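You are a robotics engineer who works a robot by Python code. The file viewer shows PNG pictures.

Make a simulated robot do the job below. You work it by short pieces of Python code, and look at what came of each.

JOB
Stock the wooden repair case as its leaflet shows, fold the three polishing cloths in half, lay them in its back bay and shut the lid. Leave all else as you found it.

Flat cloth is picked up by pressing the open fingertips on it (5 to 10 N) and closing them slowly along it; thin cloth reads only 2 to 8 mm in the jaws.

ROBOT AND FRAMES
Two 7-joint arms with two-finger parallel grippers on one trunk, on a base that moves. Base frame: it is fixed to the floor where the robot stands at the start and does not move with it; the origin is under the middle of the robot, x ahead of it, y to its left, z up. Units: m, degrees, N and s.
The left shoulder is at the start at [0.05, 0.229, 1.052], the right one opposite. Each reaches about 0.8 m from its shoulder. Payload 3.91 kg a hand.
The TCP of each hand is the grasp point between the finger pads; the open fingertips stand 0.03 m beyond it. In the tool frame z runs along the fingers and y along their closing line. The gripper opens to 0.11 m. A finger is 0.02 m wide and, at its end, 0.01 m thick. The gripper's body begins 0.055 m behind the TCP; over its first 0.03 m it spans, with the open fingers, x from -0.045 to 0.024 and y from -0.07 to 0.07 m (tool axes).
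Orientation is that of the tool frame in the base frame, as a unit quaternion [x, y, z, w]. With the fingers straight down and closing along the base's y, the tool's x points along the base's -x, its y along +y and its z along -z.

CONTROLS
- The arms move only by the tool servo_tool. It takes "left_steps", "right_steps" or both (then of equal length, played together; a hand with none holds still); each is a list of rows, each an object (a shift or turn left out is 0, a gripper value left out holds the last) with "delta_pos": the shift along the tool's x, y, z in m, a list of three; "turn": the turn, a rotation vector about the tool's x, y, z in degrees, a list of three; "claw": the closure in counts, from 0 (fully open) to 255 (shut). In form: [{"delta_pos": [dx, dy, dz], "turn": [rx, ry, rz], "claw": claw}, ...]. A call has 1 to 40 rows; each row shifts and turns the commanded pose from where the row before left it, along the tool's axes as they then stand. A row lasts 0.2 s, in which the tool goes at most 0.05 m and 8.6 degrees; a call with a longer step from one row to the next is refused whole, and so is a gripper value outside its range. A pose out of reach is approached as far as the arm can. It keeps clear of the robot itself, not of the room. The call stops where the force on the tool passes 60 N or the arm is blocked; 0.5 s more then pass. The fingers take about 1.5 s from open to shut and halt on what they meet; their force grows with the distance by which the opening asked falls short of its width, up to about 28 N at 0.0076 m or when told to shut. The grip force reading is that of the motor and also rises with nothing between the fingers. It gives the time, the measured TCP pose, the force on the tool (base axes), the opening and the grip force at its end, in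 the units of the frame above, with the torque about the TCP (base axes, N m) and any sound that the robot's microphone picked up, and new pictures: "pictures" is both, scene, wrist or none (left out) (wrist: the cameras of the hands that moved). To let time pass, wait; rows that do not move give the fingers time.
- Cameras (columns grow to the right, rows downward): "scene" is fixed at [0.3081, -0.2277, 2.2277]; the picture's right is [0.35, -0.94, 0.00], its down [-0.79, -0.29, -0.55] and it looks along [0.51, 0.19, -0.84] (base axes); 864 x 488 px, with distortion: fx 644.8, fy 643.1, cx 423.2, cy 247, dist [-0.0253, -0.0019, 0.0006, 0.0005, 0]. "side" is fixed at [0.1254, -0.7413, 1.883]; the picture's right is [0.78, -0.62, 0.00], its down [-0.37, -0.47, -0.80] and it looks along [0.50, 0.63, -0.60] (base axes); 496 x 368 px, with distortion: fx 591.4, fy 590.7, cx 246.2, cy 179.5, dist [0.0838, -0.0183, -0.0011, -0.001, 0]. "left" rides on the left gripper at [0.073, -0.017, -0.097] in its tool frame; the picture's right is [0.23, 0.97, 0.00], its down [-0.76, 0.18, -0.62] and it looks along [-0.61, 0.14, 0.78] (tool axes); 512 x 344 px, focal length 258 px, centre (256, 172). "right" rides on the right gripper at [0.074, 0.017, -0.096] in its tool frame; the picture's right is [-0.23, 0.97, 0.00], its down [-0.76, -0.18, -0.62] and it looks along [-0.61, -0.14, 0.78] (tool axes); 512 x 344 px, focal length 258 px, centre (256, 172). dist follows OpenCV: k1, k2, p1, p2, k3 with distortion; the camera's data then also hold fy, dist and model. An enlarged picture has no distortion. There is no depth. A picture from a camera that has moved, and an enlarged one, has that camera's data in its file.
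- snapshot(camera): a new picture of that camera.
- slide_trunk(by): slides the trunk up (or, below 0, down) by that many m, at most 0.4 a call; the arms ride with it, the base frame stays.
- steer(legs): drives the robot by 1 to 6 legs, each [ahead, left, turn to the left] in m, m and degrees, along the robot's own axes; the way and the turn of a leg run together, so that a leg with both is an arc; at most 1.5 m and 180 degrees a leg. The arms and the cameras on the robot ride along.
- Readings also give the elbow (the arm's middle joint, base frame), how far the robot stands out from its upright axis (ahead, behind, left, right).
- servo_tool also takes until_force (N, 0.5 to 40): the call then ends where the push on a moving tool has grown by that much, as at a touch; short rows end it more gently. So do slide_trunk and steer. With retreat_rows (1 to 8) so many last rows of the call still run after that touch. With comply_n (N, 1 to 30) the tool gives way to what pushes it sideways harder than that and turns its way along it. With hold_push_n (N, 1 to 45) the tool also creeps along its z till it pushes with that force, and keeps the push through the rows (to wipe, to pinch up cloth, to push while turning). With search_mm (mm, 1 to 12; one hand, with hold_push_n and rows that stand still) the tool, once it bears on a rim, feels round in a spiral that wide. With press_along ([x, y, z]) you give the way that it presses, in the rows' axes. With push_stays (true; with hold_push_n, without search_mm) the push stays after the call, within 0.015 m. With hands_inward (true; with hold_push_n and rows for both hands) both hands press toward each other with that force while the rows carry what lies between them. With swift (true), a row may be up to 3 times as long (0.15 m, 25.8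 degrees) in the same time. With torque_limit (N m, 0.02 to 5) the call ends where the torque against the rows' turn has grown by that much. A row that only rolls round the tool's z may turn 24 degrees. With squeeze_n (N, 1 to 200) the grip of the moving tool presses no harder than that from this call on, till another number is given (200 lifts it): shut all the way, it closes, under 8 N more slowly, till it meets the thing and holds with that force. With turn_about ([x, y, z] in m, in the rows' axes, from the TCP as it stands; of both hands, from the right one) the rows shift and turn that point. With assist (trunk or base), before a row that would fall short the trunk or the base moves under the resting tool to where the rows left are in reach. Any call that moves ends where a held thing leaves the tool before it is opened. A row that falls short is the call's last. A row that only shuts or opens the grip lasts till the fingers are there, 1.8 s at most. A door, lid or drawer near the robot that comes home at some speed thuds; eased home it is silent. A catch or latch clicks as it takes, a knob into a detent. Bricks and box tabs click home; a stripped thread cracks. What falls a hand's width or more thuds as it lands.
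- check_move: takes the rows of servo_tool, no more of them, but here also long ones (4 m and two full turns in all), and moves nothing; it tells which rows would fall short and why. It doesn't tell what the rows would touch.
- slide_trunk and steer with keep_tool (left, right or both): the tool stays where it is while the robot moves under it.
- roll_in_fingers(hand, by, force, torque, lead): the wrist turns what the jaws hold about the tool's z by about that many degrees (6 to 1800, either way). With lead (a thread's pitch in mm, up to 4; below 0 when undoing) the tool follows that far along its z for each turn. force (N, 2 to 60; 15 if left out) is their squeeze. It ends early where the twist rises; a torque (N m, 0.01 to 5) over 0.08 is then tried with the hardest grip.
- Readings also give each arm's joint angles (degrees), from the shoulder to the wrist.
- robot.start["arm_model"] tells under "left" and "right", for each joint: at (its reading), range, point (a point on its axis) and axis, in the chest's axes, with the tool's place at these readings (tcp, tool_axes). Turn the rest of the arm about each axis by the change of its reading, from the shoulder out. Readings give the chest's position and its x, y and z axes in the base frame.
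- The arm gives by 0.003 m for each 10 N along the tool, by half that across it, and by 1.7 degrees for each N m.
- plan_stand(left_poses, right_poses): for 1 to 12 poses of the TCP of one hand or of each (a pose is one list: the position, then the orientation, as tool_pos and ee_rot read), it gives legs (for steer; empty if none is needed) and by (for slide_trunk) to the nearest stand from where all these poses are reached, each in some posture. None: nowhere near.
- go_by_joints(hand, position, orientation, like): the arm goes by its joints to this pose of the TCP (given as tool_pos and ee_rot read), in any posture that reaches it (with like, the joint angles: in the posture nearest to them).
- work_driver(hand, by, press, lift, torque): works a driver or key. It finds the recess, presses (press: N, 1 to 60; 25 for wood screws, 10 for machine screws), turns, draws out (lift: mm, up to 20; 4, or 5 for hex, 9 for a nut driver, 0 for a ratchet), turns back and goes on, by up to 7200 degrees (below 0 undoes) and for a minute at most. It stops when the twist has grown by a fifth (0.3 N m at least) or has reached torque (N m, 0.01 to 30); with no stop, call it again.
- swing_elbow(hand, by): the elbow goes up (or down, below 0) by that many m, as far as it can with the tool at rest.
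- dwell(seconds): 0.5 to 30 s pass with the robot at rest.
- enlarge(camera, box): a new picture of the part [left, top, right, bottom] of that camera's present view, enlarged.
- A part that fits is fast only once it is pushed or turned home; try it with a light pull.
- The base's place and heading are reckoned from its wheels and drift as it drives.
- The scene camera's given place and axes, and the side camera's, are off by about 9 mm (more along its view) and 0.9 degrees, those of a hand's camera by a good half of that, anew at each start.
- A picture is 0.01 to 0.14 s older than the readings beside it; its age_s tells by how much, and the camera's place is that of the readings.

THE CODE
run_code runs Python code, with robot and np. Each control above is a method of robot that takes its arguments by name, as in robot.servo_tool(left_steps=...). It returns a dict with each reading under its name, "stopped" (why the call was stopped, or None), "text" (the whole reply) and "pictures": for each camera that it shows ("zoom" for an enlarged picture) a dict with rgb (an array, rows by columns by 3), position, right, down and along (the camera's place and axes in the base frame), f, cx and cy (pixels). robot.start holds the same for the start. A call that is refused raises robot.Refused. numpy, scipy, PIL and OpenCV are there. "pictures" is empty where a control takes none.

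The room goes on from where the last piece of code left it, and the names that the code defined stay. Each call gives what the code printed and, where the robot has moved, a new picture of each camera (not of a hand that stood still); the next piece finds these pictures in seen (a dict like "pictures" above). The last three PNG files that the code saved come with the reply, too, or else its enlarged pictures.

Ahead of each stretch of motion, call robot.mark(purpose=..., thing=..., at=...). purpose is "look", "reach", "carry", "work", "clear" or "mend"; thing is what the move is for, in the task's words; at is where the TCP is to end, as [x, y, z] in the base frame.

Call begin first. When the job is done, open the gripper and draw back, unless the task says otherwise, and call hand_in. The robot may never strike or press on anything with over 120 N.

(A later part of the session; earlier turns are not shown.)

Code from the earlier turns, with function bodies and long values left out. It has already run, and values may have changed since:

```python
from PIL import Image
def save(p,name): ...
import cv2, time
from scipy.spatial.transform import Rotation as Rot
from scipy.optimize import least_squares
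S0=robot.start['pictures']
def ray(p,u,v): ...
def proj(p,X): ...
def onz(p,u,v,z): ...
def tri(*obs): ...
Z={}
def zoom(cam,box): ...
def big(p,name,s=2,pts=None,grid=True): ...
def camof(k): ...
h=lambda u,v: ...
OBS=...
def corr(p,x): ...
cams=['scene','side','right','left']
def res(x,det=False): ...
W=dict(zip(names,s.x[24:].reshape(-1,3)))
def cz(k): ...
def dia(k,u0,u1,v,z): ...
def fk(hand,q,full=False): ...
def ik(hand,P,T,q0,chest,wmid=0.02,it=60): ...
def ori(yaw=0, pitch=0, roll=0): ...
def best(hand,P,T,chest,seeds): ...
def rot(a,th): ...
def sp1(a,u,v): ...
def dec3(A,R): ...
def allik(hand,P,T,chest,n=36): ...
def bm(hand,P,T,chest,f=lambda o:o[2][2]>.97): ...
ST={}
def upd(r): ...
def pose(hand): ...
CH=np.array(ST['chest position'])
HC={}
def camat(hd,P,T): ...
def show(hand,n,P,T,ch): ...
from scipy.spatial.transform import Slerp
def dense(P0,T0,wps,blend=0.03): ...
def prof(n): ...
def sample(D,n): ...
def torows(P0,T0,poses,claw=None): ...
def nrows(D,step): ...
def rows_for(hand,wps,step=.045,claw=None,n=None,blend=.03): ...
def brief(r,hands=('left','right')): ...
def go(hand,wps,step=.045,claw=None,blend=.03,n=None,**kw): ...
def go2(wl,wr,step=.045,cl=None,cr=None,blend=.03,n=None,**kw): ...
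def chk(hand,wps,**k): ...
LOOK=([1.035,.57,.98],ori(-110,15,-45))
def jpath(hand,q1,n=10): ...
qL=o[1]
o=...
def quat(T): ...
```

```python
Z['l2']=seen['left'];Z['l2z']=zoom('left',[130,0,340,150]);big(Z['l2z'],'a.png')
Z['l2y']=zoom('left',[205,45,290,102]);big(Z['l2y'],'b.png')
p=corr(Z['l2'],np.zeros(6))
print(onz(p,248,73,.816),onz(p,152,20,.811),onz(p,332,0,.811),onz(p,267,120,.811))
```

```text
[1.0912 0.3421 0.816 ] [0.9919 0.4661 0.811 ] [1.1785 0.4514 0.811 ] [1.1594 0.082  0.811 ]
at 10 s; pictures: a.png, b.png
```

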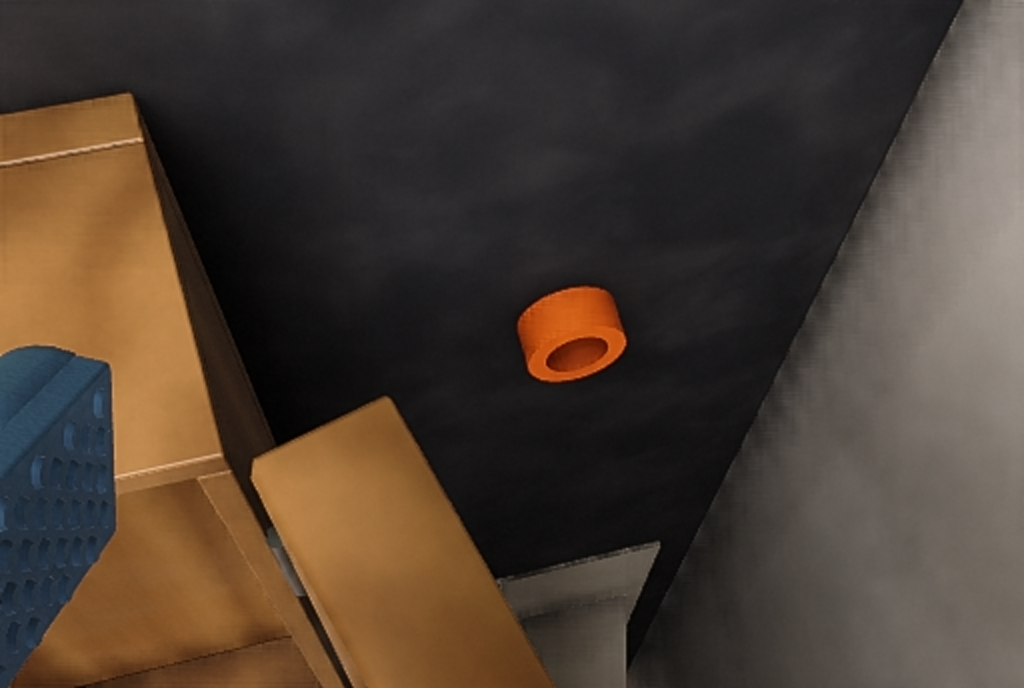

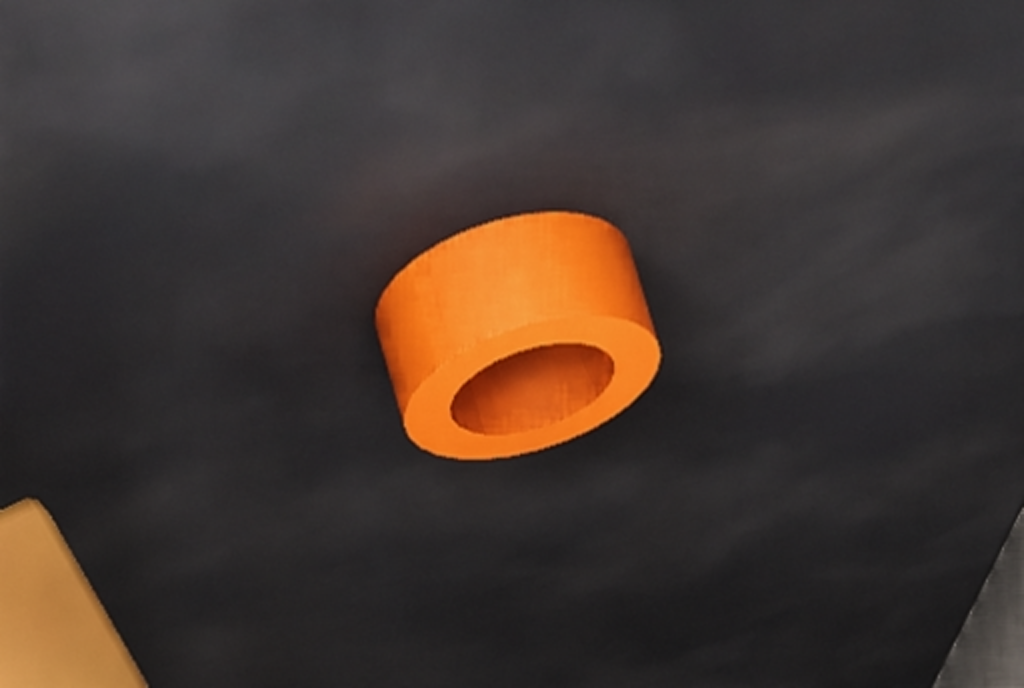

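```python
Z['scM']=zoom('scene',[130,125,330,250]);Z['sdM']=zoom('side',[120,0,260,105])
big(Z['scM'],'a.png',s=1.5);big(Z['sdM'],'b.png')
Z['l2f']=zoom('left',[90,55,190,150]);Z['l2g']=zoom('left',[325,105,425,200]);
Image.fromarray(np.hstack([cv2.resize(Z[k]['rgb'],None,fx=1.5,fy=1.5) for k in('l2f','l2g')])).save('c.png')
```

```text
at 10 s; pictures: a.png, b.png, c.png
```

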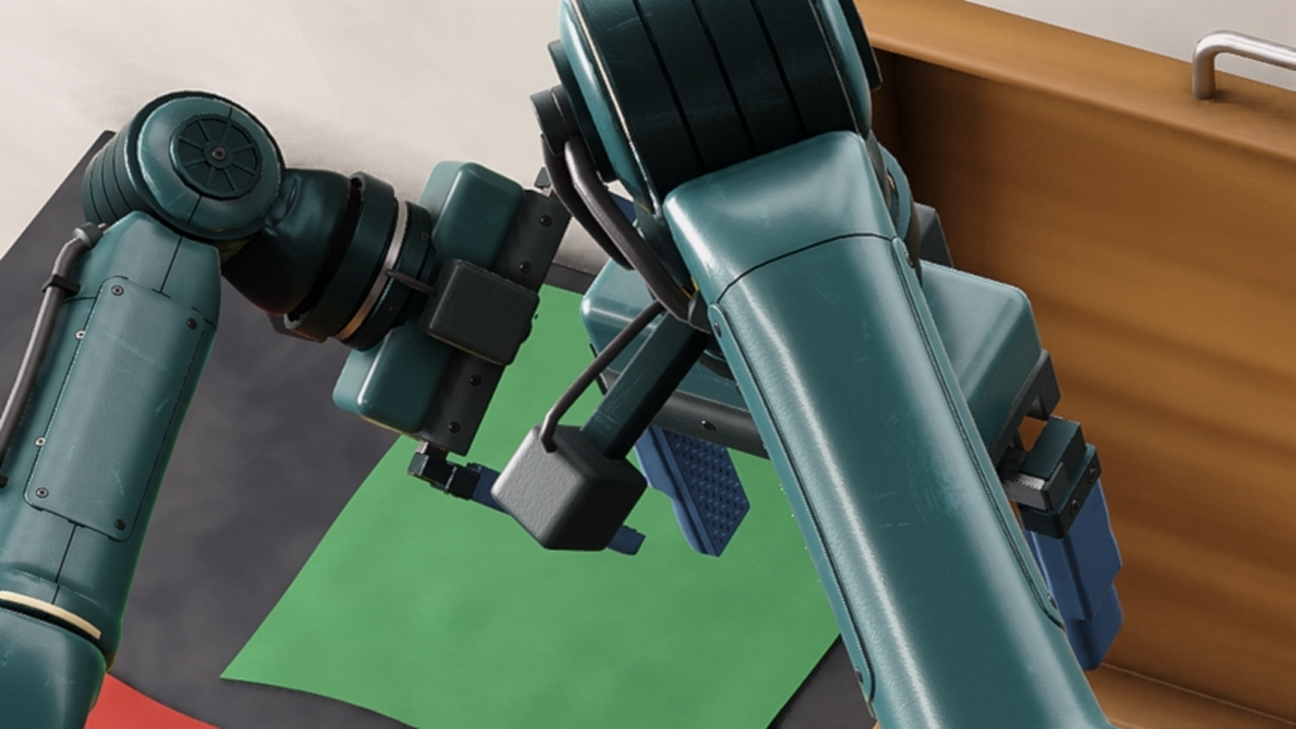

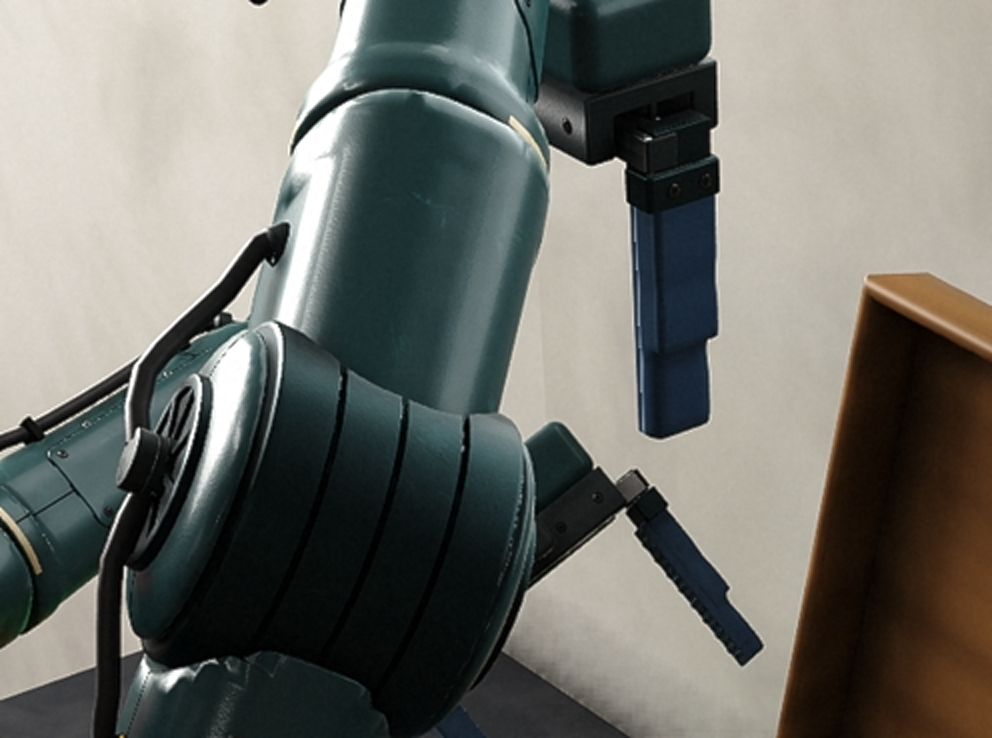

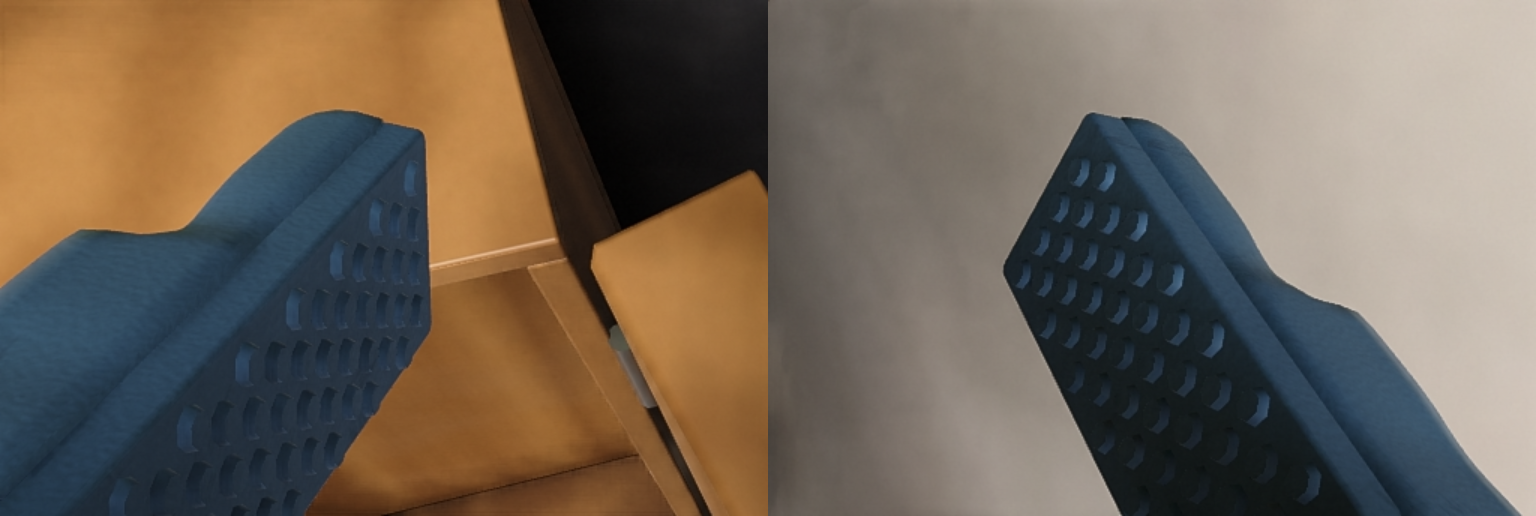

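```python
Z['r1f']=zoom('right',[110,105,210,200]);Z['r1g']=zoom('right',[325,60,425,155])
Image.fromarray(np.hstack([cv2.resize(Z[k]['rgb'],None,fx=1.5,fy=1.5) for k in('r1f','r1g')])).save('c.png')
q15=lambda u,v:((u+.5)/1.5-.5,(v+.5)/1.5-.5)
for k,pts in dict(l2f=[(424,130),(431,330)],l2g=[(321,112),(235,270)]).items():
    P,T=pose('left');sy=-1 if k=='l2f' else 1
    print(k,[q15(*a) for a in pts],proj(Z[k],[P+T@np.array([sx*.01,sy*.055,.03]) for sx in(1,-1)]))
P,T=pose('right')
for k,sy in(('r1f',-1),('r1g',1)): print(k,(proj(Z[k],[P+T@np.array([sx*.01,sy*.055,.03]) for sx in(1,-1)])+.5)*1.5-.5)
```

```text
l2f [(282.5, 86.5), (287.1666666666667, 219.83333333333334)] [[317.5307 146.1798]
 [318.2483 267.8319]]
l2g [(213.83333333333334, 74.5), (156.5, 179.83333333333334)] [[180.7609 117.6052]
 [127.2645 215.8696]]
r1f [[379.5948 203.7041]
 [458.8378 348.8244]]
r1g [[281.0033 224.8043]
 [279.303  404.2252]]
at 10 s; pictures: c.png
```

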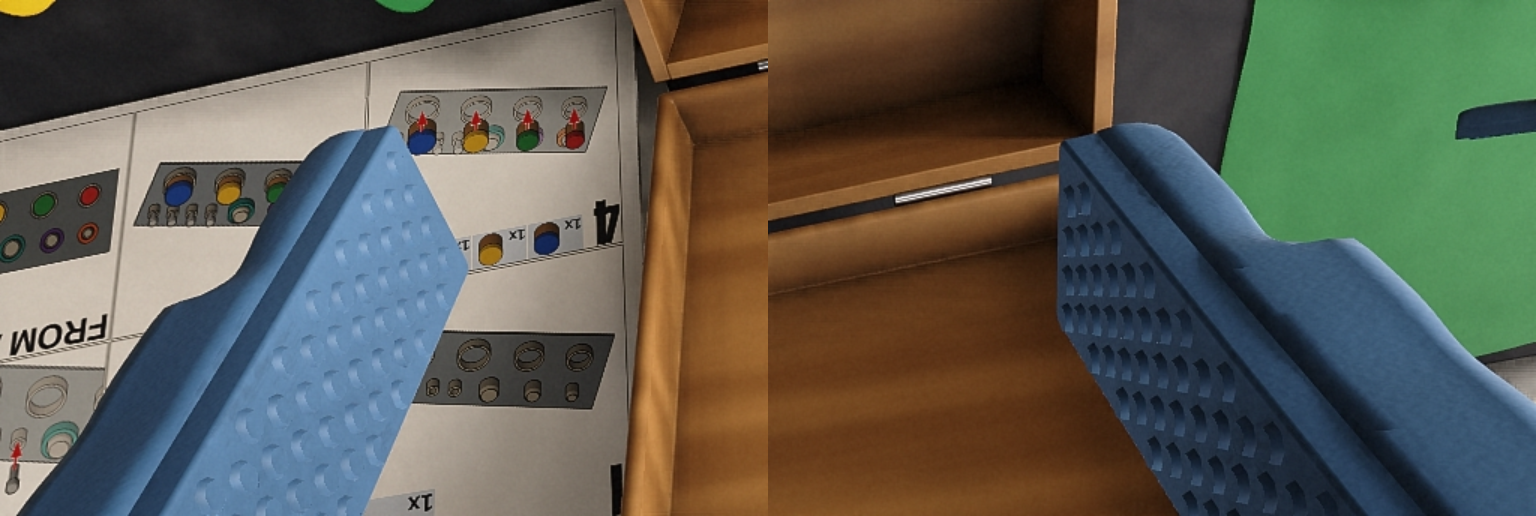

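```python
# picture registry: cam, stand, pose id
PIC={}
for k in Z:
    if k[:2] in('sc','s1','s2','s3'): PIC[k]=('scene',0,None)
    elif k[:2]=='sd': PIC[k]=('side',0,None)
PIC.update(rA=('right',0,'R0'),lA=('left',0,'L0'))
for k in('r1','r1z','r1y','r1f','r1g'): PIC[k]=('right',1,'R1')
for k in('l1','l1z'): PIC[k]=('left',1,'L1')
for k in('l2','l2z','l2y','l2f','l2g'): PIC[k]=('left',1,'L2')
POSE={'R0':(np.array(robot.start['right_tool_pos']),Rot.from_quat(robot.start['right_ee_rot']).as_matrix(),0),'L0':(np.array(robot.start['left_tool_pos']),Rot.from_quat(robot.start['left_ee_rot']).as_matrix(),0),
 'R1':(*pose('right'),1),'L2':(*pose('left'),1),'L1':(np.array([0.8074,0.5663,1.3123]),Rot.from_quat([-0.005,1.0,-0.002,0.002]).as_matrix(),1)}
OBS['lfTR']=[('scL',709,168)];del OBS['lfTR']
OBS['cup1']=OBS['cup1'][:2]
def add(k,f,d):
    for n,uv in d.items(): OBS.setdefault(n,[]).append((k,*f(*uv)))
idn=lambda u,v:(u,v)
add('r1z',h,dict(pin4=(175,103),pin3=(237,84),pin2=(300,66),pin1=(366,47),teal=(282,250),red=(504,186),green=(597,366),yellow=(335,362),so4=(694,70),so3=(756,53),so2=(821,36),so1=(887,19),lfBR=(263,487),cBR=(776,441)))
add('r1y',h,dict(gFR=(678,121),cBL=(593,256)))
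add('scC',idn,dict(gFR=(488,258),rBL=(204,172)))
add('l1z',h,dict(yBR=(191,164),yBL=(596,256),rBR=(633,275),rBL=(972,380),gFR=(287,234),gFL=(665,323),gBR=(230,563),gBL=(537,619),cBL=(104,351),cBLb=(134,301)))
add('l2z',h,dict(cBLb=(132,94),cBL=(229,468)))
add('l2',idn,dict(yBR=(35,15)))
groups=[['cup1','cup2','cup3','cup4'],['so1','so2','so3','so4'],['peg1','peg2','peg3'],['pin1','pin2','pin3','pin4'],['cFR','cFL','cBR','cBL'],['yBL','yFR','yBR','gFL','gFR','gBR','gBL','rBR','rBL','tBL','cFRb','cBLb','lfBR','lfBL'],['lidTLo','lidTRo'],['lidTLi','lidTRi'],['red','green','yellow','blue']]
verts=[('cFR','cFRb'),('cBL','cBLb')]
# finger observations: picture, pose id, (sx, y), pixel, sigma
FO=[('l2f','L2',1,-.055,q15(424,130),2),('l2f','L2',-1,-.055,q15(431,330),2),('l2g','L2',1,.055,q15(321,112),2),('l2g','L2',-1,.055,q15(235,270),2),
('r1f','R1',1,-.055,q15(396,123),2),('r1f','R1',-1,-.055,q15(468,265),2),('r1g','R1',1,.055,q15(292,143),2),('r1g','R1',-1,.055,q15(290,322),2),
('sdM','R1',0,-.06,h(674,428),2),('sdM','L2',0,.06,h(752,657),2),('scM','R1',1,.055,q15(718,557),2),('scM','R1',-1,.055,q15(750,507),2),('scM','R1',0,-.065,q15(1110,650),3),('scM','L2',0,-.06,q15(638,545),3)]
def bundle(freefinger=True,verbose=True,x0=None):
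    names=list(OBS);pids=list(POSE);ns=1+max(v[2] for v in POSE.values())
    def unpack(x):
        C={c:x[6*i:6*i+6] for i,c in enumerate(cams)};i=24
        B=x[i:i+3*ns].reshape(-1,3);i+=3*ns
        E=dict(zip(pids,x[i:i+6*len(pids)].reshape(-1,6)));i+=6*len(pids)
        Fg=x[i:i+3];i+=3
        return C,B,E,Fg,dict(zip(names,x[i:].reshape(-1,3)))
    def truepose(pid,B,E):
        P,T,s=POSE[pid];Rb=rot(np.array([0,0,1.]),B[s][2]);c=np.array([.8,.25,0])
        return Rb@(P-c)+c+[B[s][0],B[s][1],0]+E[pid][:3],Rot.from_rotvec(E[pid][3:]).as_matrix()@Rb@T
    def cam(k,C,B,E):
        c,s,pid=PIC[k];p=Z[k]
        if pid is None: return corr(p,C[c])
        P,T,_=POSE[pid];Pt,Tt=truepose(pid,B,E)
        R=Tt@Rot.from_rotvec(C[c][3:]).as_matrix()@T.T@np.array([p['right'],p['down'],p['along']]).T
        q=dict(p);q['position']=Pt+Tt@(T.T@(p['position']-P)+C[c][:3]);q['right'],q['down'],q['along']=R.T
        return q
    used={k for n in names for k,_,_ in OBS[n]}|{f[0] for f in FO}
    byk={k:[(n,u,v) for n in names for kk,u,v in OBS[n] if kk==k] for k in used}
    def res(x,det=False):
        C,B,E,Fg,X=unpack(x);r=[];P={k:cam(k,C,B,E) for k in used}
        for k,l in byk.items():
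            if not l: continue
            e=proj(P[k],np.array([X[n] for n,_,_ in l]))-np.array([(u,v) for _,u,v in l]);r+=list(e.ravel())
            if det:
                for (n,_,_),ee in zip(l,e):
                    if np.abs(ee).max()>2: print(n,k,ee)
        for k,pid,sx,y,uv,sg in FO:
            Pt,Tt=truepose(pid,B,E);e=proj(P[k],Pt+Tt@np.array([Fg[0]+sx*(.01+Fg[1]),y,.03+Fg[2]]))[0]-uv;r+=list(e/sg)
            if det and np.abs(e).max()>2: print('finger',k,pid,e)
        for c in cams:
            if c in('scene','side'): al=np.array(S0[c]['along']);s=1
            else: al=HC[c]['R'][:,2];s=.6
            t=C[c][:3];r+=list((t-al*(al@t)*.5)/(.006*s))+list(C[c][3:]/np.radians(.6*s))
        for s in range(ns): r+=list(B[s]/([1e-4]*3 if s==1 else [.02,.02,.02]))
        for pid in pids: r+=list(E[pid][:3]/.002)+list(E[pid][3:]/np.radians(.25))
        r+=list(Fg/([.003,.001,.004] if freefinger else [1e-4,.001,1e-4]))
        for g in groups:
            z=np.array([X[n][2] for n in g]);r+=list((z-z.mean())/.001)
        for a,b in verts: r+=list((X[a]-X[b])[:2]/.001)
        return np.array(r)
    X0=np.array([W[n] if n in W else onz(Z[OBS[n][0][0]],*OBS[n][0][1:],.81) for n in names])
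    s=least_squares(res,np.r_[np.zeros(24+3*ns+6*len(pids)+3),X0.ravel()],loss='soft_l1',x_scale=.003,max_nfev=40)
    C,B,E,Fg,X=unpack(s.x)
    if verbose:
        res(s.x,True);print('cost',s.cost)
        for c in cams: print(c,C[c][:3],np.degrees(C[c][3:]))
        print('B',B,'finger',Fg)
        for p in pids: print(p,E[p][:3],np.degrees(E[p][3:]))
    return C,B,E,Fg,X,(lambda k:cam(k,C,B,E))
t=time.time()
C_,B_,E_,Fg_,X_,camf=bundle();print(time.time()-t)
for n in X_: print(n,X_[n])
```

```text
yellow r1z [-0.1709  2.4077]
cBR r1z [-3.8096 -0.31  ]
cBL r1y [-1.389   2.8685]
lidTRi sdE [ 3.7996 -0.7587]
cFR scA [-2.3099 -2.4341]
finger sdM L2 [0.9741 2.6144]
cost 46.32997251667633
scene [-0.0026  0.0032 -0.0116] [0.5218 0.5236 0.0714]
side [ 0.0053 -0.0089  0.0062] [-0.4847  0.0648 -0.2839]
right [-0.0043 -0.0013 -0.006 ] [ 0.6046 -0.0945 -0.1361]
left [-0.0094  0.0021  0.0065] [-0.2249 -0.1026  0.2656]
B [[ 0.0048 -0.0012 -0.0038]
 [-0.      0.     -0.    ]] finger [ 0.0015 -0.0004 -0.0004]
R0 [-0.0005  0.0003  0.0002] [-0.0026 -0.0307  0.0432]
L0 [ 0.0006 -0.0003 -0.0009] [ 0.0181  0.0459 -0.0051]
R1 [ 0.0007 -0.0005 -0.0003] [-0.0066  0.0333 -0.0553]
L2 [-0.0013  0.0008  0.0002] [-0.0364 -0.0396  0.0067]
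L1 [ 0.0003 -0.      0.0009] [ 0.0603 -0.0621 -0.2222]
13.109018087387085
cup1 [0.7096 0.3871 0.8783]
cup2 [0.7094 0.3072 0.8782]
cup3 [0.7098 0.2174 0.8784]
cup4 [0.7101 0.1235 0.8784]
peg1 [0.7761 0.3932 0.8873]
peg2 [0.7757 0.3307 0.8874]
peg3 [0.7759 0.261  0.8874]
so1 [0.7761 0.2045 0.8822]
so2 [0.776  0.1689 0.8823]
so3 [0.7761 0.1329 0.8824]
so4 [0.7762 0.0966 0.8822]
purple [0.7114 0.0082 0.8159]
teal [ 0.8211 -0.2296  0.8158]
red [ 0.8141 -0.0519  0.8443]
green [ 0.9347 -0.0462  0.8449]
yellow [ 0.8946 -0.225   0.8446]
blue [ 0.7087 -0.3062  0.8441]
pin1 [ 0.7287 -0.0879  0.8487]
pin2 [ 0.7289 -0.13    0.8488]
pin3 [ 0.7291 -0.1719  0.8486]
pin4 [ 0.7293 -0.2138  0.8486]
cFR [0.6643 0.0617 0.8882]
cFRb [0.6649 0.0626 0.8039]
cFL [0.6627 0.4401 0.8879]
cBR [0.9933 0.065  0.8878]
cBL [0.9906 0.4413 0.8884]
yBL [0.8981 0.7195 0.8037]
yFR [0.6528 0.4671 0.8038]
gFL [0.9281 0.7783 0.8037]
gBL [1.1802 0.7769 0.8036]
rBR [0.9036 0.7466 0.8037]
tBL [1.192  1.0169 0.8036]
lidTLo [1.1061 0.4424 1.2001]
lidTRo [1.1068 0.0651 1.2001]
lidTLi [1.0765 0.4424 1.2061]
lidTRi [1.0777 0.0664 1.2059]
hL [1.09   0.2983 1.206 ]
hR [1.0901 0.2084 1.2058]
lfTL [1.13   0.0437 1.0684]
lfBR [ 0.9843 -0.3744  0.8039]
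lfBL [0.9829 0.0449 0.8039]
gFR [0.9295 0.5306 0.8037]
rBL [0.9169 0.9954 0.8037]
yBR [0.903  0.4699 0.8033]
gBR [1.1816 0.5276 0.8037]
cBLb [0.9906 0.4421 0.8033]
at 10 s; pictures: none, as the robot has not moved
```

```python
W=dict(X_);TZ=.8037
def circ(c,r,n=60):
    a=np.linspace(0,2*np.pi,n,endpoint=False);return np.array(c)+r*np.stack([np.cos(a),np.sin(a),0*a],1)
p=camf('l2y')
im=Z['l2y']['rgb'].astype(float);m=((im[...,0]-im[...,2])>110)&(im[...,0]>150);m[230:,:100]=0
cn=max(cv2.findContours(m.astype(np.uint8),cv2.RETR_EXTERNAL,cv2.CHAIN_APPROX_NONE)[0],key=len)[:,0].astype(float)
def fitcyl(p,cn,x0,z0):
    ang=np.linspace(0,2*np.pi,36,endpoint=False);D=np.stack([np.cos(ang),np.sin(ang)],1);sup=(cn@D.T).max(0)+.5
    def f(x):
        pts=np.vstack([circ([x[0],x[1],z0],x[2],120),circ([x[0],x[1],z0+x[3]],x[2],120)]);return (proj(p,pts)@D.T).max(0)-sup
    s=least_squares(f,x0,x_scale=.001);return s.x,np.abs(s.fun).max()
print('orange',fitcyl(p,cn,[1.09,.33,.017,.014],TZ))
p=camf('l2z')
def ony(p,u,v,y):
    o,d=ray(p,u,v);return o+d*(y-o[1])/d[1]
print('lid corner back',ony(p,*h(387,396),.4424),'front',ony(p,*h(253,462),.4424),'back edge up',ony(p,*h(550,686),.4424))
print('wall line',[onz(p,*h(*a),TZ) for a in[(962,3),(858,210),(730,465),(690,545)]])
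print('stand',onz(p,*h(660,542),TZ))
p=camf('l1z');print('wall2',[onz(p,*h(*a),TZ) for a in[(60,547),(400,607),(770,675)]])
print('table front',onz(camf('scC'),64,327,TZ),onz(camf('scF'),0,378,TZ))
print('wall foot',onz(camf('s2'),300,314,0),onz(camf('s2'),700,452,0))
```

```text
orange (array([1.0944, 0.3138, 0.0165, 0.0142]), np.float64(1.040546654927141))
lid corner back [1.0259 0.4424 0.8812] front [0.9959 0.4424 0.889 ] back edge up [1.0427 0.4424 0.9496]
wall line [array([1.1898, 0.4246, 0.8037]), array([1.1892, 0.3413, 0.8037]), array([1.1877, 0.1423, 0.8037]), array([1.187 , 0.0288, 0.8037])]
stand [1.166  0.0479 0.8037]
wall2 [array([1.1965, 0.3991, 0.8037]), array([1.1932, 0.666 , 0.8037]), array([1.192 , 0.9901, 0.8037])]
table front [0.638  1.0162 0.8037] [ 0.6381 -0.1391  0.8037]
wall foot [ 1.2089 -0.4655  0.    ] [ 1.2051 -1.1516  0.    ]
at 10 s; pictures: none, as the robot has not moved
```

```python
def boxpts(x,y,z,n=4):
    return np.array([[a,b,c] for a in np.linspace(*x,n) for b in np.linspace(*y,n+1) for c in np.linspace(*z,3)])
def boxedges(x,y,z):
    V=np.array([[a,b,c] for a in x for b in y for c in z]);return [(V[i],V[j]) for i in range(8) for j in range(i) if bin(i^j).count('1')==1]
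def overlay(k,P,T,boxes,s=1.5,name='a.png',p=None,im=None):
    p=p or camf(k);im=cv2.resize(Z[k]['rgb'],None,fx=s,fy=s,interpolation=cv2.INTER_CUBIC) if im is None else im
    for b in boxes:
        for a,c in boxedges(*b):
            uv=(proj(p,[P+T@a,P+T@c])+.5)*s-.5;cv2.line(im,tuple(int(v) for v in uv[0]),tuple(int(v) for v in uv[1]),(255,255,0),1)
    Image.fromarray(im).save(name);return im
BX=[((-.024,.024),(-.062,.062),(-.105,-.055)),((.06,.1),(-.037,.003),(-.125,-.088)),((-.04,.04),(-.04,.04),(-.225,-.155))]
overlay('scM',*pose('left'),BX)
Z['s1b']=Z['s1'];PIC['s1b']=PIC['s1']
P,T,_=POSE['L0'];overlay('s1b',P+[.004,0,0],T,BX,name='b.png')
```

```text
at 10 s; pictures: a.png, b.png
```

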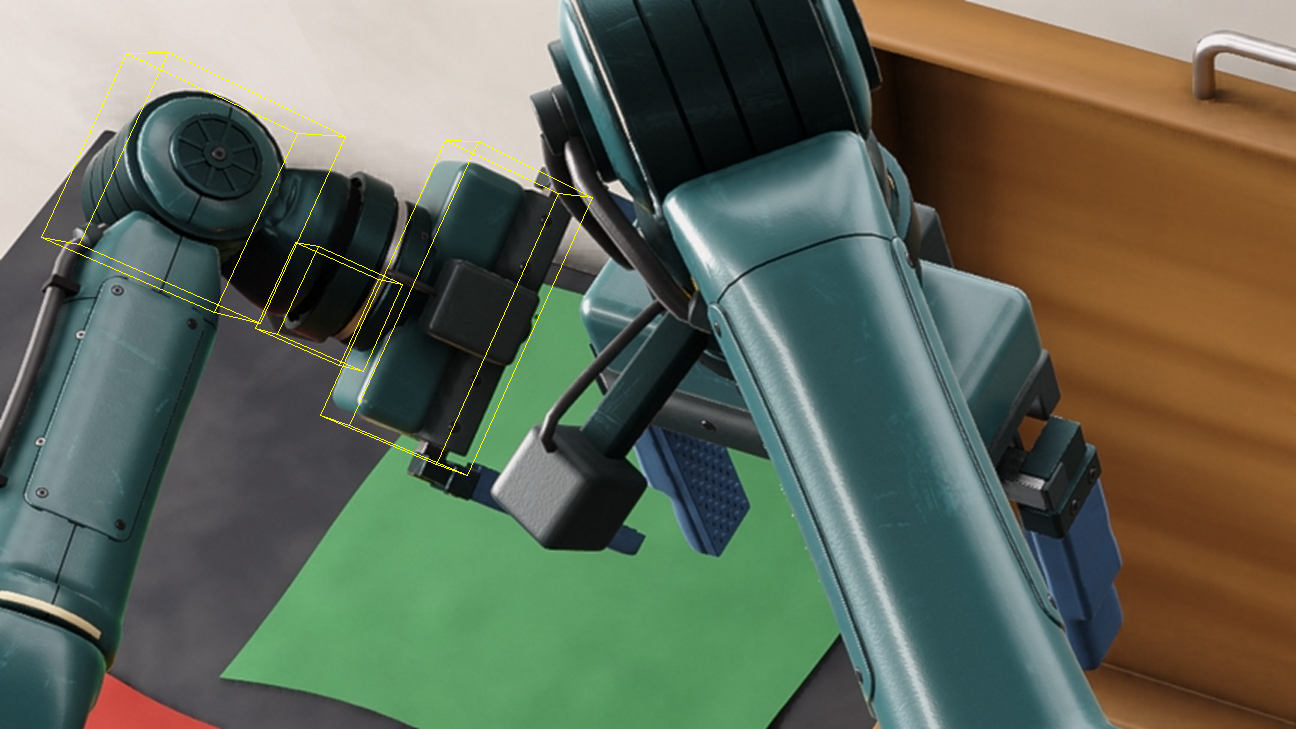

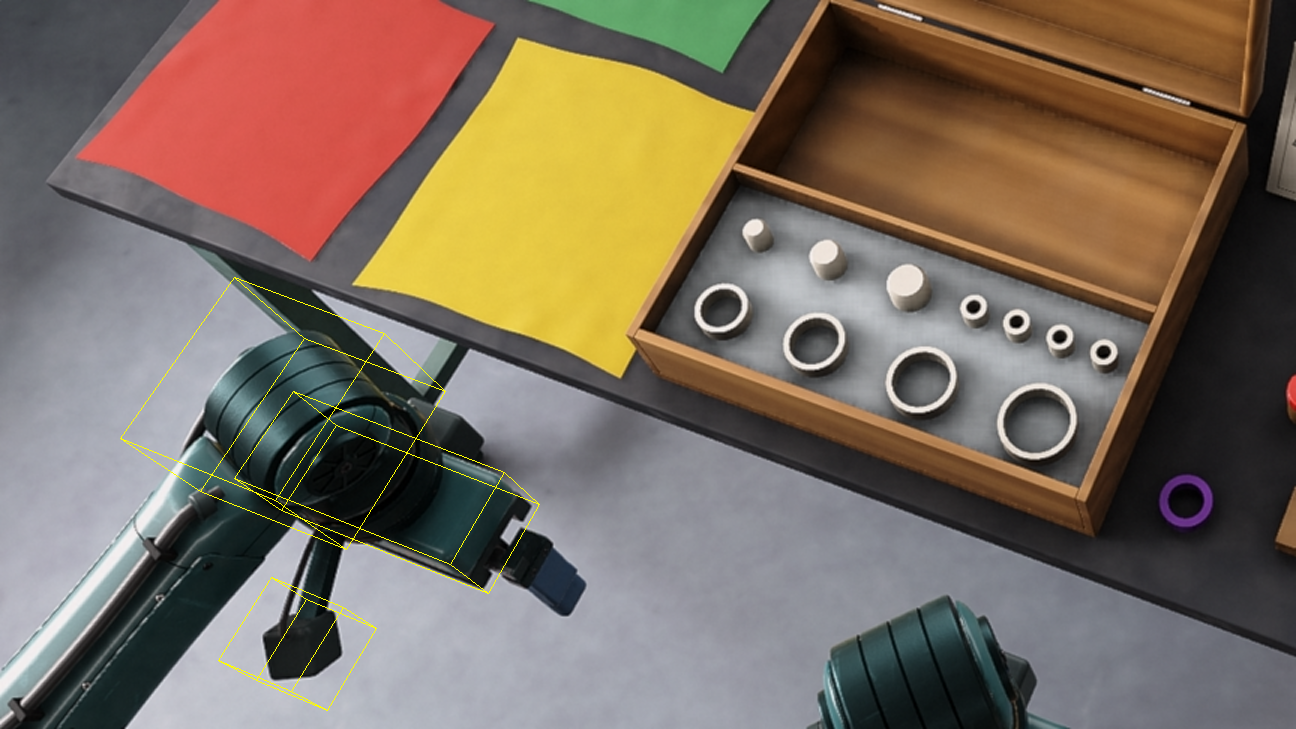

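```python
RING=np.array([1.0944,.3138,TZ])
def gpts(w):
    return np.vstack([boxpts((-.022,.022),(-.06,.06),(-.105,-.055)),boxpts((-.045,-.02),(-.02,.02),(-.095,-.055),2),boxpts((.062,.098),(-.035,.035),(-.122,-.09),2),
      boxpts((-.011,.011),(w/2,w/2+.016),(-.055,.008),2),boxpts((-.011,.011),(-w/2-.016,-w/2),(-.055,.008),2)])
def sdbox(X,c,hs,R=np.eye(3)):
    q=np.abs((X-c)@R)-hs;return np.linalg.norm(np.maximum(q,0),axis=1)+np.minimum(q.max(1),0)
la=np.radians(14.3);RL=np.array([[np.cos(la),0,np.sin(la)],[0,1,0],[-np.sin(la),0,np.cos(la)]])
LIDC=np.array([1.0512,.2535,1.044])
def sdf(X):
    return np.stack([X[:,2]-TZ,1.195-X[:,0],sdbox(X,[.828,.2525,.846],[.165,.19,.0423]),sdbox(X,LIDC,[.0158,.189,.1645],RL)],1)
def clear(hand,P,T,q,ch,Rch=np.eye(3),w=.06):
    d=sdf(P+gpts(w)@T.T).min(0)
    _,_,pts,_=fk(hand,q,True);pts=pts@Rch.T+ch
    E,Wr=pts[3],pts[5];f=np.linspace(0,1,12)[:,None]
    d2=(sdf(E+(Wr-E)*f)-(.06-.018*np.minimum(f*2,1))).min(0);d3=(sdf(P+T[:,2]*np.linspace(-.19,-.11,4)[:,None])-.043).min(0)
    return np.minimum(np.minimum(d,d2),d3)
def sidegrasp(tilt,az,top=True):
    T=Rot.from_euler('z',az,degrees=True).as_matrix()@ori(90 if top else -90,0,-tilt)
    t=np.radians(tilt);hd=T[:,2].copy();hd[2]=0;hd/=np.linalg.norm(hd)
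    tip=RING+hd*.008;tip[2]=TZ+.002+.0096*np.sin(t)
    return tip-.03*T[:,2],T
out=[]
for top,tilts in((True,(45,50,55,60)),(False,(40,45))):
 for tilt in tilts:
  for az in(-10,-5,0,5):
    P,T=sidegrasp(tilt,az,top)
    for bx,by,bz,hdg in [(.46,.26,1.15,0),(.46,.26,1.08,0),(.43,.26,1.15,-20),(.43,.3,1.15,-25),(.40,.3,1.15,-30),(.45,.35,1.15,-25),(.48,.35,1.1,0)]:
        Rc=rot(np.array([0,0,1.]),np.radians(hdg));ch=np.array([bx,by,bz])
        for mg,q,el in allik('left',Rc.T@(P-ch),Rc.T@T,np.zeros(3),24):
            if mg<8 or q[5]>0: continue
            c=clear('left',P,T,q,ch,Rc);out.append((round(c.min(),4),top,tilt,az,(bx,by,bz,hdg),c,q.round(0),round(mg)))
out.sort(key=lambda o:-o[0]);seenk=set()
for o in out:
    if o[1:5] in seenk: continue
    seenk.add(o[1:5])
    if len(seenk)<22 or (not o[1] and o[0]>.005): print(*o)
```

```text
0.0139 True 50 -10 (0.45, 0.35, 1.15, -25) [0.0151 0.0225 0.0498 0.0139] [ 54.  38. -55.  51. 113. -68.  97.] 47
0.0135 True 55 -10 (0.43, 0.3, 1.15, -25) [0.0135 0.0215 0.0508 0.0173] [ 54.  37. -47.  37. 114. -77.  85.] 35
0.0135 True 55 -10 (0.45, 0.35, 1.15, -25) [0.0135 0.0215 0.0508 0.0173] [ 53.  37. -53.  47. 117. -69.  91.] 45
0.0118 True 60 -10 (0.43, 0.3, 1.15, -25) [0.0118 0.0207 0.0518 0.0196] [ 51.  32. -28.  31. 103. -84.  81.] 29
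0.0118 True 60 -10 (0.45, 0.35, 1.15, -25) [0.0118 0.0207 0.0518 0.0196] [ 52.  36. -51.  44. 122. -71.  86.] 42
0.0118 True 60 -5 (0.43, 0.26, 1.15, -20) [0.0118 0.0304 0.0406 0.0118] [ 51.  26. -15.  29.  88. -87.  81.] 27
0.0118 True 60 -5 (0.43, 0.3, 1.15, -25) [0.0118 0.0304 0.0464 0.0118] [ 49.  40. -45.  42. 120. -72.  86.] 40
0.0118 True 60 -5 (0.4, 0.3, 1.15, -30) [0.0118 0.0304 0.0464 0.0118] [ 47.  37. -21.  32. 101. -81.  83.] 30
0.0118 True 60 -5 (0.45, 0.35, 1.15, -25) [0.0118 0.0304 0.0464 0.0118] [ 43.  35. -35.  52. 108. -69.  95.] 46
0.0107 True 50 -10 (0.43, 0.3, 1.15, -25) [0.0151 0.0225 0.0498 0.0107] [ 67.  43. -85.  42. 141. -67.  83.] 23
0.0101 True 55 -10 (0.4, 0.3, 1.15, -30) [0.0135 0.0215 0.0508 0.0101] [ 62.  41. -73.  25. 139. -77.  75.] 23
0.0091 True 55 -5 (0.43, 0.26, 1.15, -20) [0.0135 0.0308 0.0459 0.0091] [ 52.  31. -32.  35. 100. -81.  86.] 33
0.0091 True 55 -5 (0.43, 0.3, 1.15, -25) [0.0135 0.0308 0.0459 0.0091] [ 50.  41. -47.  46. 116. -70.  91.] 44
0.0091 True 55 -5 (0.4, 0.3, 1.15, -30) [0.0135 0.0308 0.0459 0.0091] [ 50.  42. -39.  38. 113. -75.  87.] 36
0.0091 True 55 -5 (0.45, 0.35, 1.15, -25) [0.0135 0.0308 0.0459 0.0091] [ 50.  41. -54.  54. 118. -62.  97.] 46
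0.0091 True 55 -5 (0.48, 0.35, 1.1, 0) [0.0135 0.0308 0.0459 0.0091] [ 66.  -4. -29.  19.  81. -79.  89.] 17
0.0083 True 45 -10 (0.45, 0.35, 1.15, -25) [0.0166 0.0236 0.0487 0.0083] [ 64.  41. -76.  53. 123. -62.  98.] 41
0.0083 False 45 -10 (0.45, 0.35, 1.15, -25) [0.0166 0.0236 0.0487 0.0083] [ 64.  41. -76.  53. 123. -62. -82.] 41
0.0065 True 50 -5 (0.43, 0.3, 1.15, -25) [0.0151 0.0313 0.0454 0.0065] [ 51.  42. -49.  49. 111. -69.  96.] 46
0.0065 True 50 -5 (0.4, 0.3, 1.15, -30) [0.0151 0.0313 0.0454 0.0065] [ 63.  48. -79.  42. 139. -65.  86.] 25
0.0065 True 50 -5 (0.45, 0.35, 1.15, -25) [0.0151 0.0313 0.0454 0.0065] [ 52.  41. -56.  57. 112. -62. 103.] 52
at 10 s; pictures: none, as the robot has not moved
```

```python
def steer_to(x,y,hd,**kw):
    x0,y0,h0=ST['robot x, y, heading'];th=np.radians(hd-h0);d=np.array([x-x0,y-y0,0])
    v=rot(np.array([0,0,1.]),-(np.radians(h0)+th/2))@d/np.sinc(th/2/np.pi)
    r=upd(robot.steer(legs=[[float(v[0]),float(v[1]),float(hd-h0)]],**kw));brief(r);print(ST['robot x, y, heading'],ST['chest position']);return r
robot.mark(purpose='reach',thing='orange ring',at=[1.097,.33,.83])
r=steer_to(.435,.32,-25,keep_tool='left')
```

```text
t=13.9 stopped=None
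 left [1.0367 0.5637 0.9802] q[0.725, 0.562, -0.121, 0.379] F[-0.2, -0.1, 0.1] w=0.1099 g=0.1 j=[ -9.  69.  23.  92. 106. -73. -87.]
 right [0.7995 0.1182 1.3643] q[0.218, 0.976, 0.0, 0.005] F[0.0, -0.2, 0.2] w=0.1099 g=0.1 j=[ 148.   -0. -115.   45.  -32.  115. -135.]
[0.4333, 0.3245, -25.1] [0.435, 0.3208, 1.1514]
at 14 s; pictures: scene, right, left, side
```

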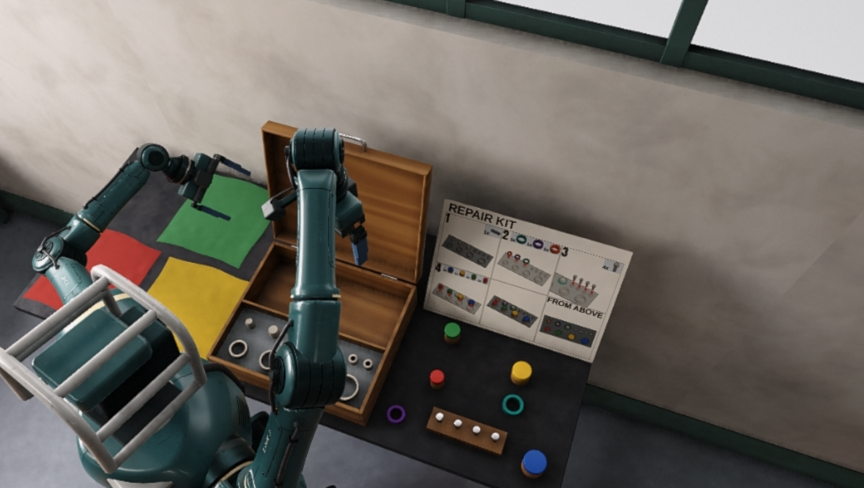

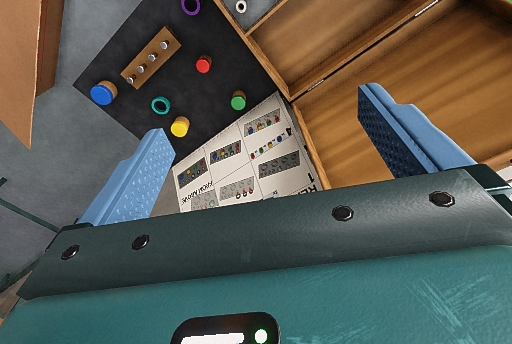

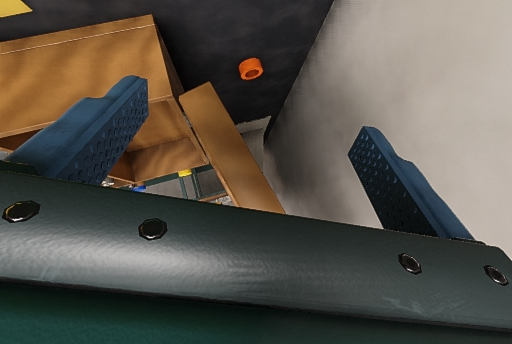

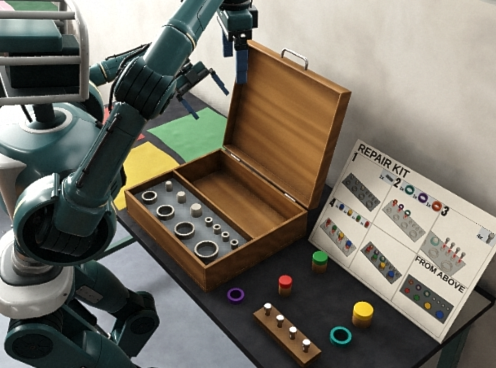

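```python
HE={c:C_[c].copy() for c in('left','right')}
def hcam(hand,p,PT=None):
    P,T=PT or pose(hand);c=HE[hand]
    R=T@Rot.from_rotvec(c[3:]).as_matrix()@T.T@np.array([p['right'],p['down'],p['along']]).T
    q=dict(p);q['position']=p['position']+T@c[:3];q['right'],q['down'],q['along']=R.T;return q
def hz(hand,box=None): return hcam(hand,zoom(hand,box) if box else robot.snapshot(camera=hand)['pictures'][hand])
def orange_cn(p):
    im=p['rgb'];hsv=cv2.cvtColor(im,cv2.COLOR_RGB2HSV);m=(hsv[...,0]<16)&(hsv[...,1]>190)&(hsv[...,2]>90)
    m=cv2.morphologyEx(m.astype(np.uint8),cv2.MORPH_OPEN,np.ones((3,3)))
    return max(cv2.findContours(m,cv2.RETR_EXTERNAL,cv2.CHAIN_APPROX_NONE)[0],key=cv2.contourArea)[:,0].astype(float)
p=hz('left',[207,41,292,98]);print(fitcyl(p,orange_cn(p),[1.09,.33,.017,.014],TZ))
p=hz('left',[130,0,340,150]);big(p,'a.png',pts=proj(p,[W['cBLb'],W['cBL'],[1.0259,.4424,.8812],[1.166,.0479,TZ]]))
p=hz('right',[60,0,320,175]);big(p,'b.png',pts=proj(p,[W[n] for n in('pin1','pin2','pin3','pin4','red','green','yellow','blue','teal','purple','so4','cBR','lfBR')]))
PG,TG=sidegrasp(55,-10);print(PG,TG)
Pl,Tl=pose('left')
def about(T,deg): return T@Rot.from_euler('z',deg,degrees=True).as_matrix()
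PRE=np.array([1.112,.50,.855])
print(np.degrees(Rot.from_matrix(Tl.T@about(TG,180)).as_rotvec()))
for sg in(1,-1):
    Tm=Slerp([0,1],Rot.from_matrix([Tl,about(TG,180)]))(.5).as_matrix();Tm=about(Tm,90*sg)
    print(sg,Tm[:,0]);chk('left',[([1.07,.56,.94],Tm),(PRE,TG),(PG+[.004,.05,.005],TG),(PG,TG)])
```

```text
(array([1.0977, 0.3167, 0.0164, 0.0138]), np.float64(1.4122507246651992))
[1.0973 0.3301 0.8308] [[-0.0996 -0.9848 -0.1422]
 [-0.5649  0.1736 -0.8067]
 [ 0.8192 -0.     -0.5736]]
[ 19.9386 -14.4717 -15.0155]
1 [ 0.9709 -0.1167  0.2092]
left hand would fall short: row 12, 13, 14, 15, 16, 17, 18, 19, 20, 21, 22, 23, 24, 25, 26, 27 (row 12: joint 7 at its end (1 is at the shoulder); short by 0.005 m and 7.0 degrees; another posture of the arm reaches the last pose; with assist the robot looks for a place from which the rows are in reach)
-1 [-0.9709  0.1167 -0.2092]
every row is in reach
at 14 s; pictures: scene, side, a.png, b.png
```

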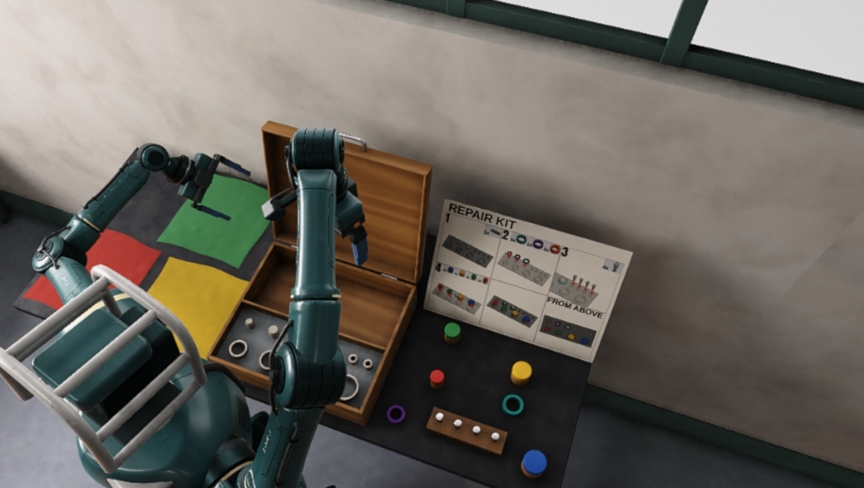

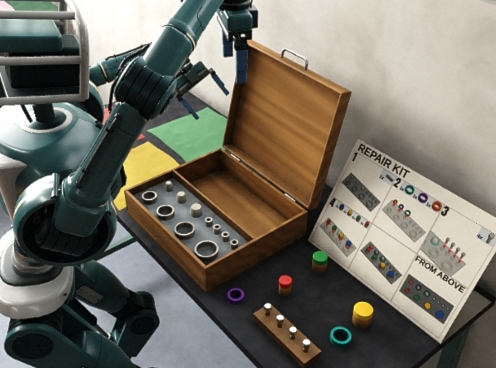

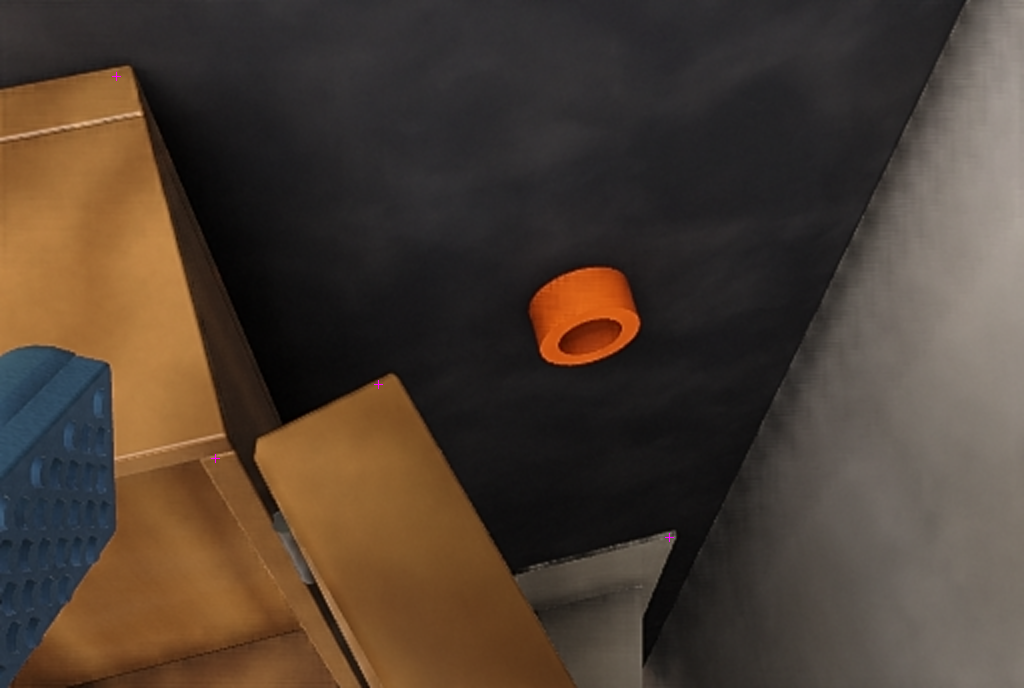

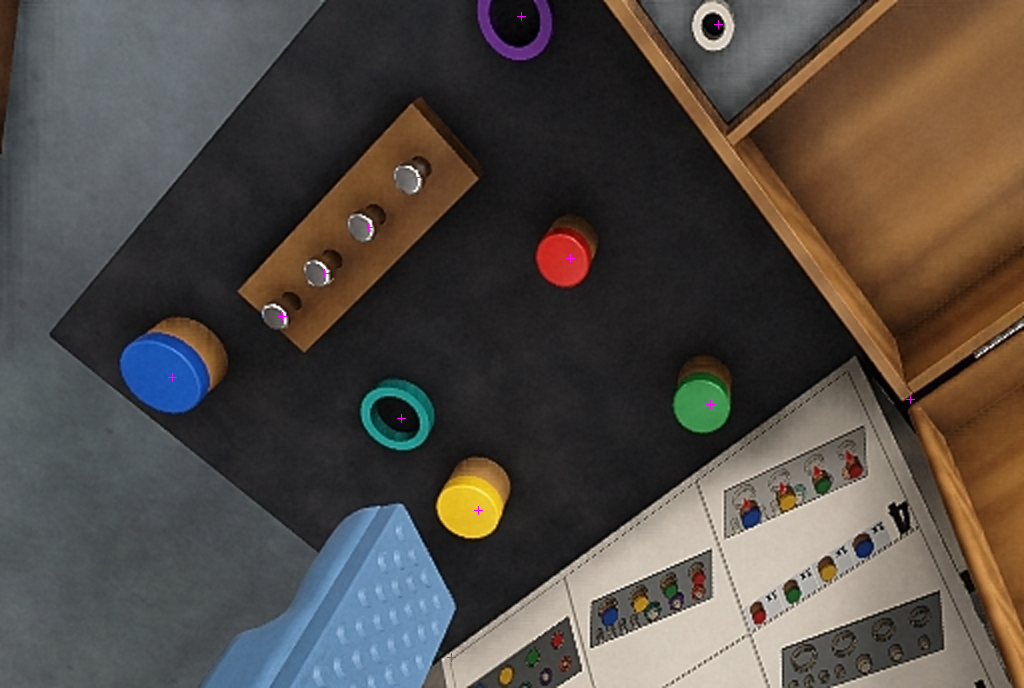

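```python
def cl(w): return int(round(np.clip(255*(1-w/.11),0,255)))
Tm=about(Slerp([0,1],Rot.from_matrix([Tl,about(TG,180)]))(.5).as_matrix(),-90)
robot.mark(purpose='reach',thing='orange ring',at=[1.10,.333,.831])
r=go('left',[([1.07,.56,.94],Tm),([1.11,.50,.865],TG),([1.11,.41,.848],TG)],claw=cl(.058))
p=hz('left',[100,0,420,215]);big(p,'a.png')
```

```text
t=20.4 stopped=None
 left [1.1102 0.4106 0.8471] q[-0.57, 0.681, -0.296, -0.353] F[0.0, -0.3, 0.2] w=0.0578 g=0.1 j=[ 52.  40. -35.  34. 106. -86.  82.]
  left joints allow a turn about the tool's z of: [250.0, -90.0]
at 20 s; pictures: scene, left, side, a.png
```

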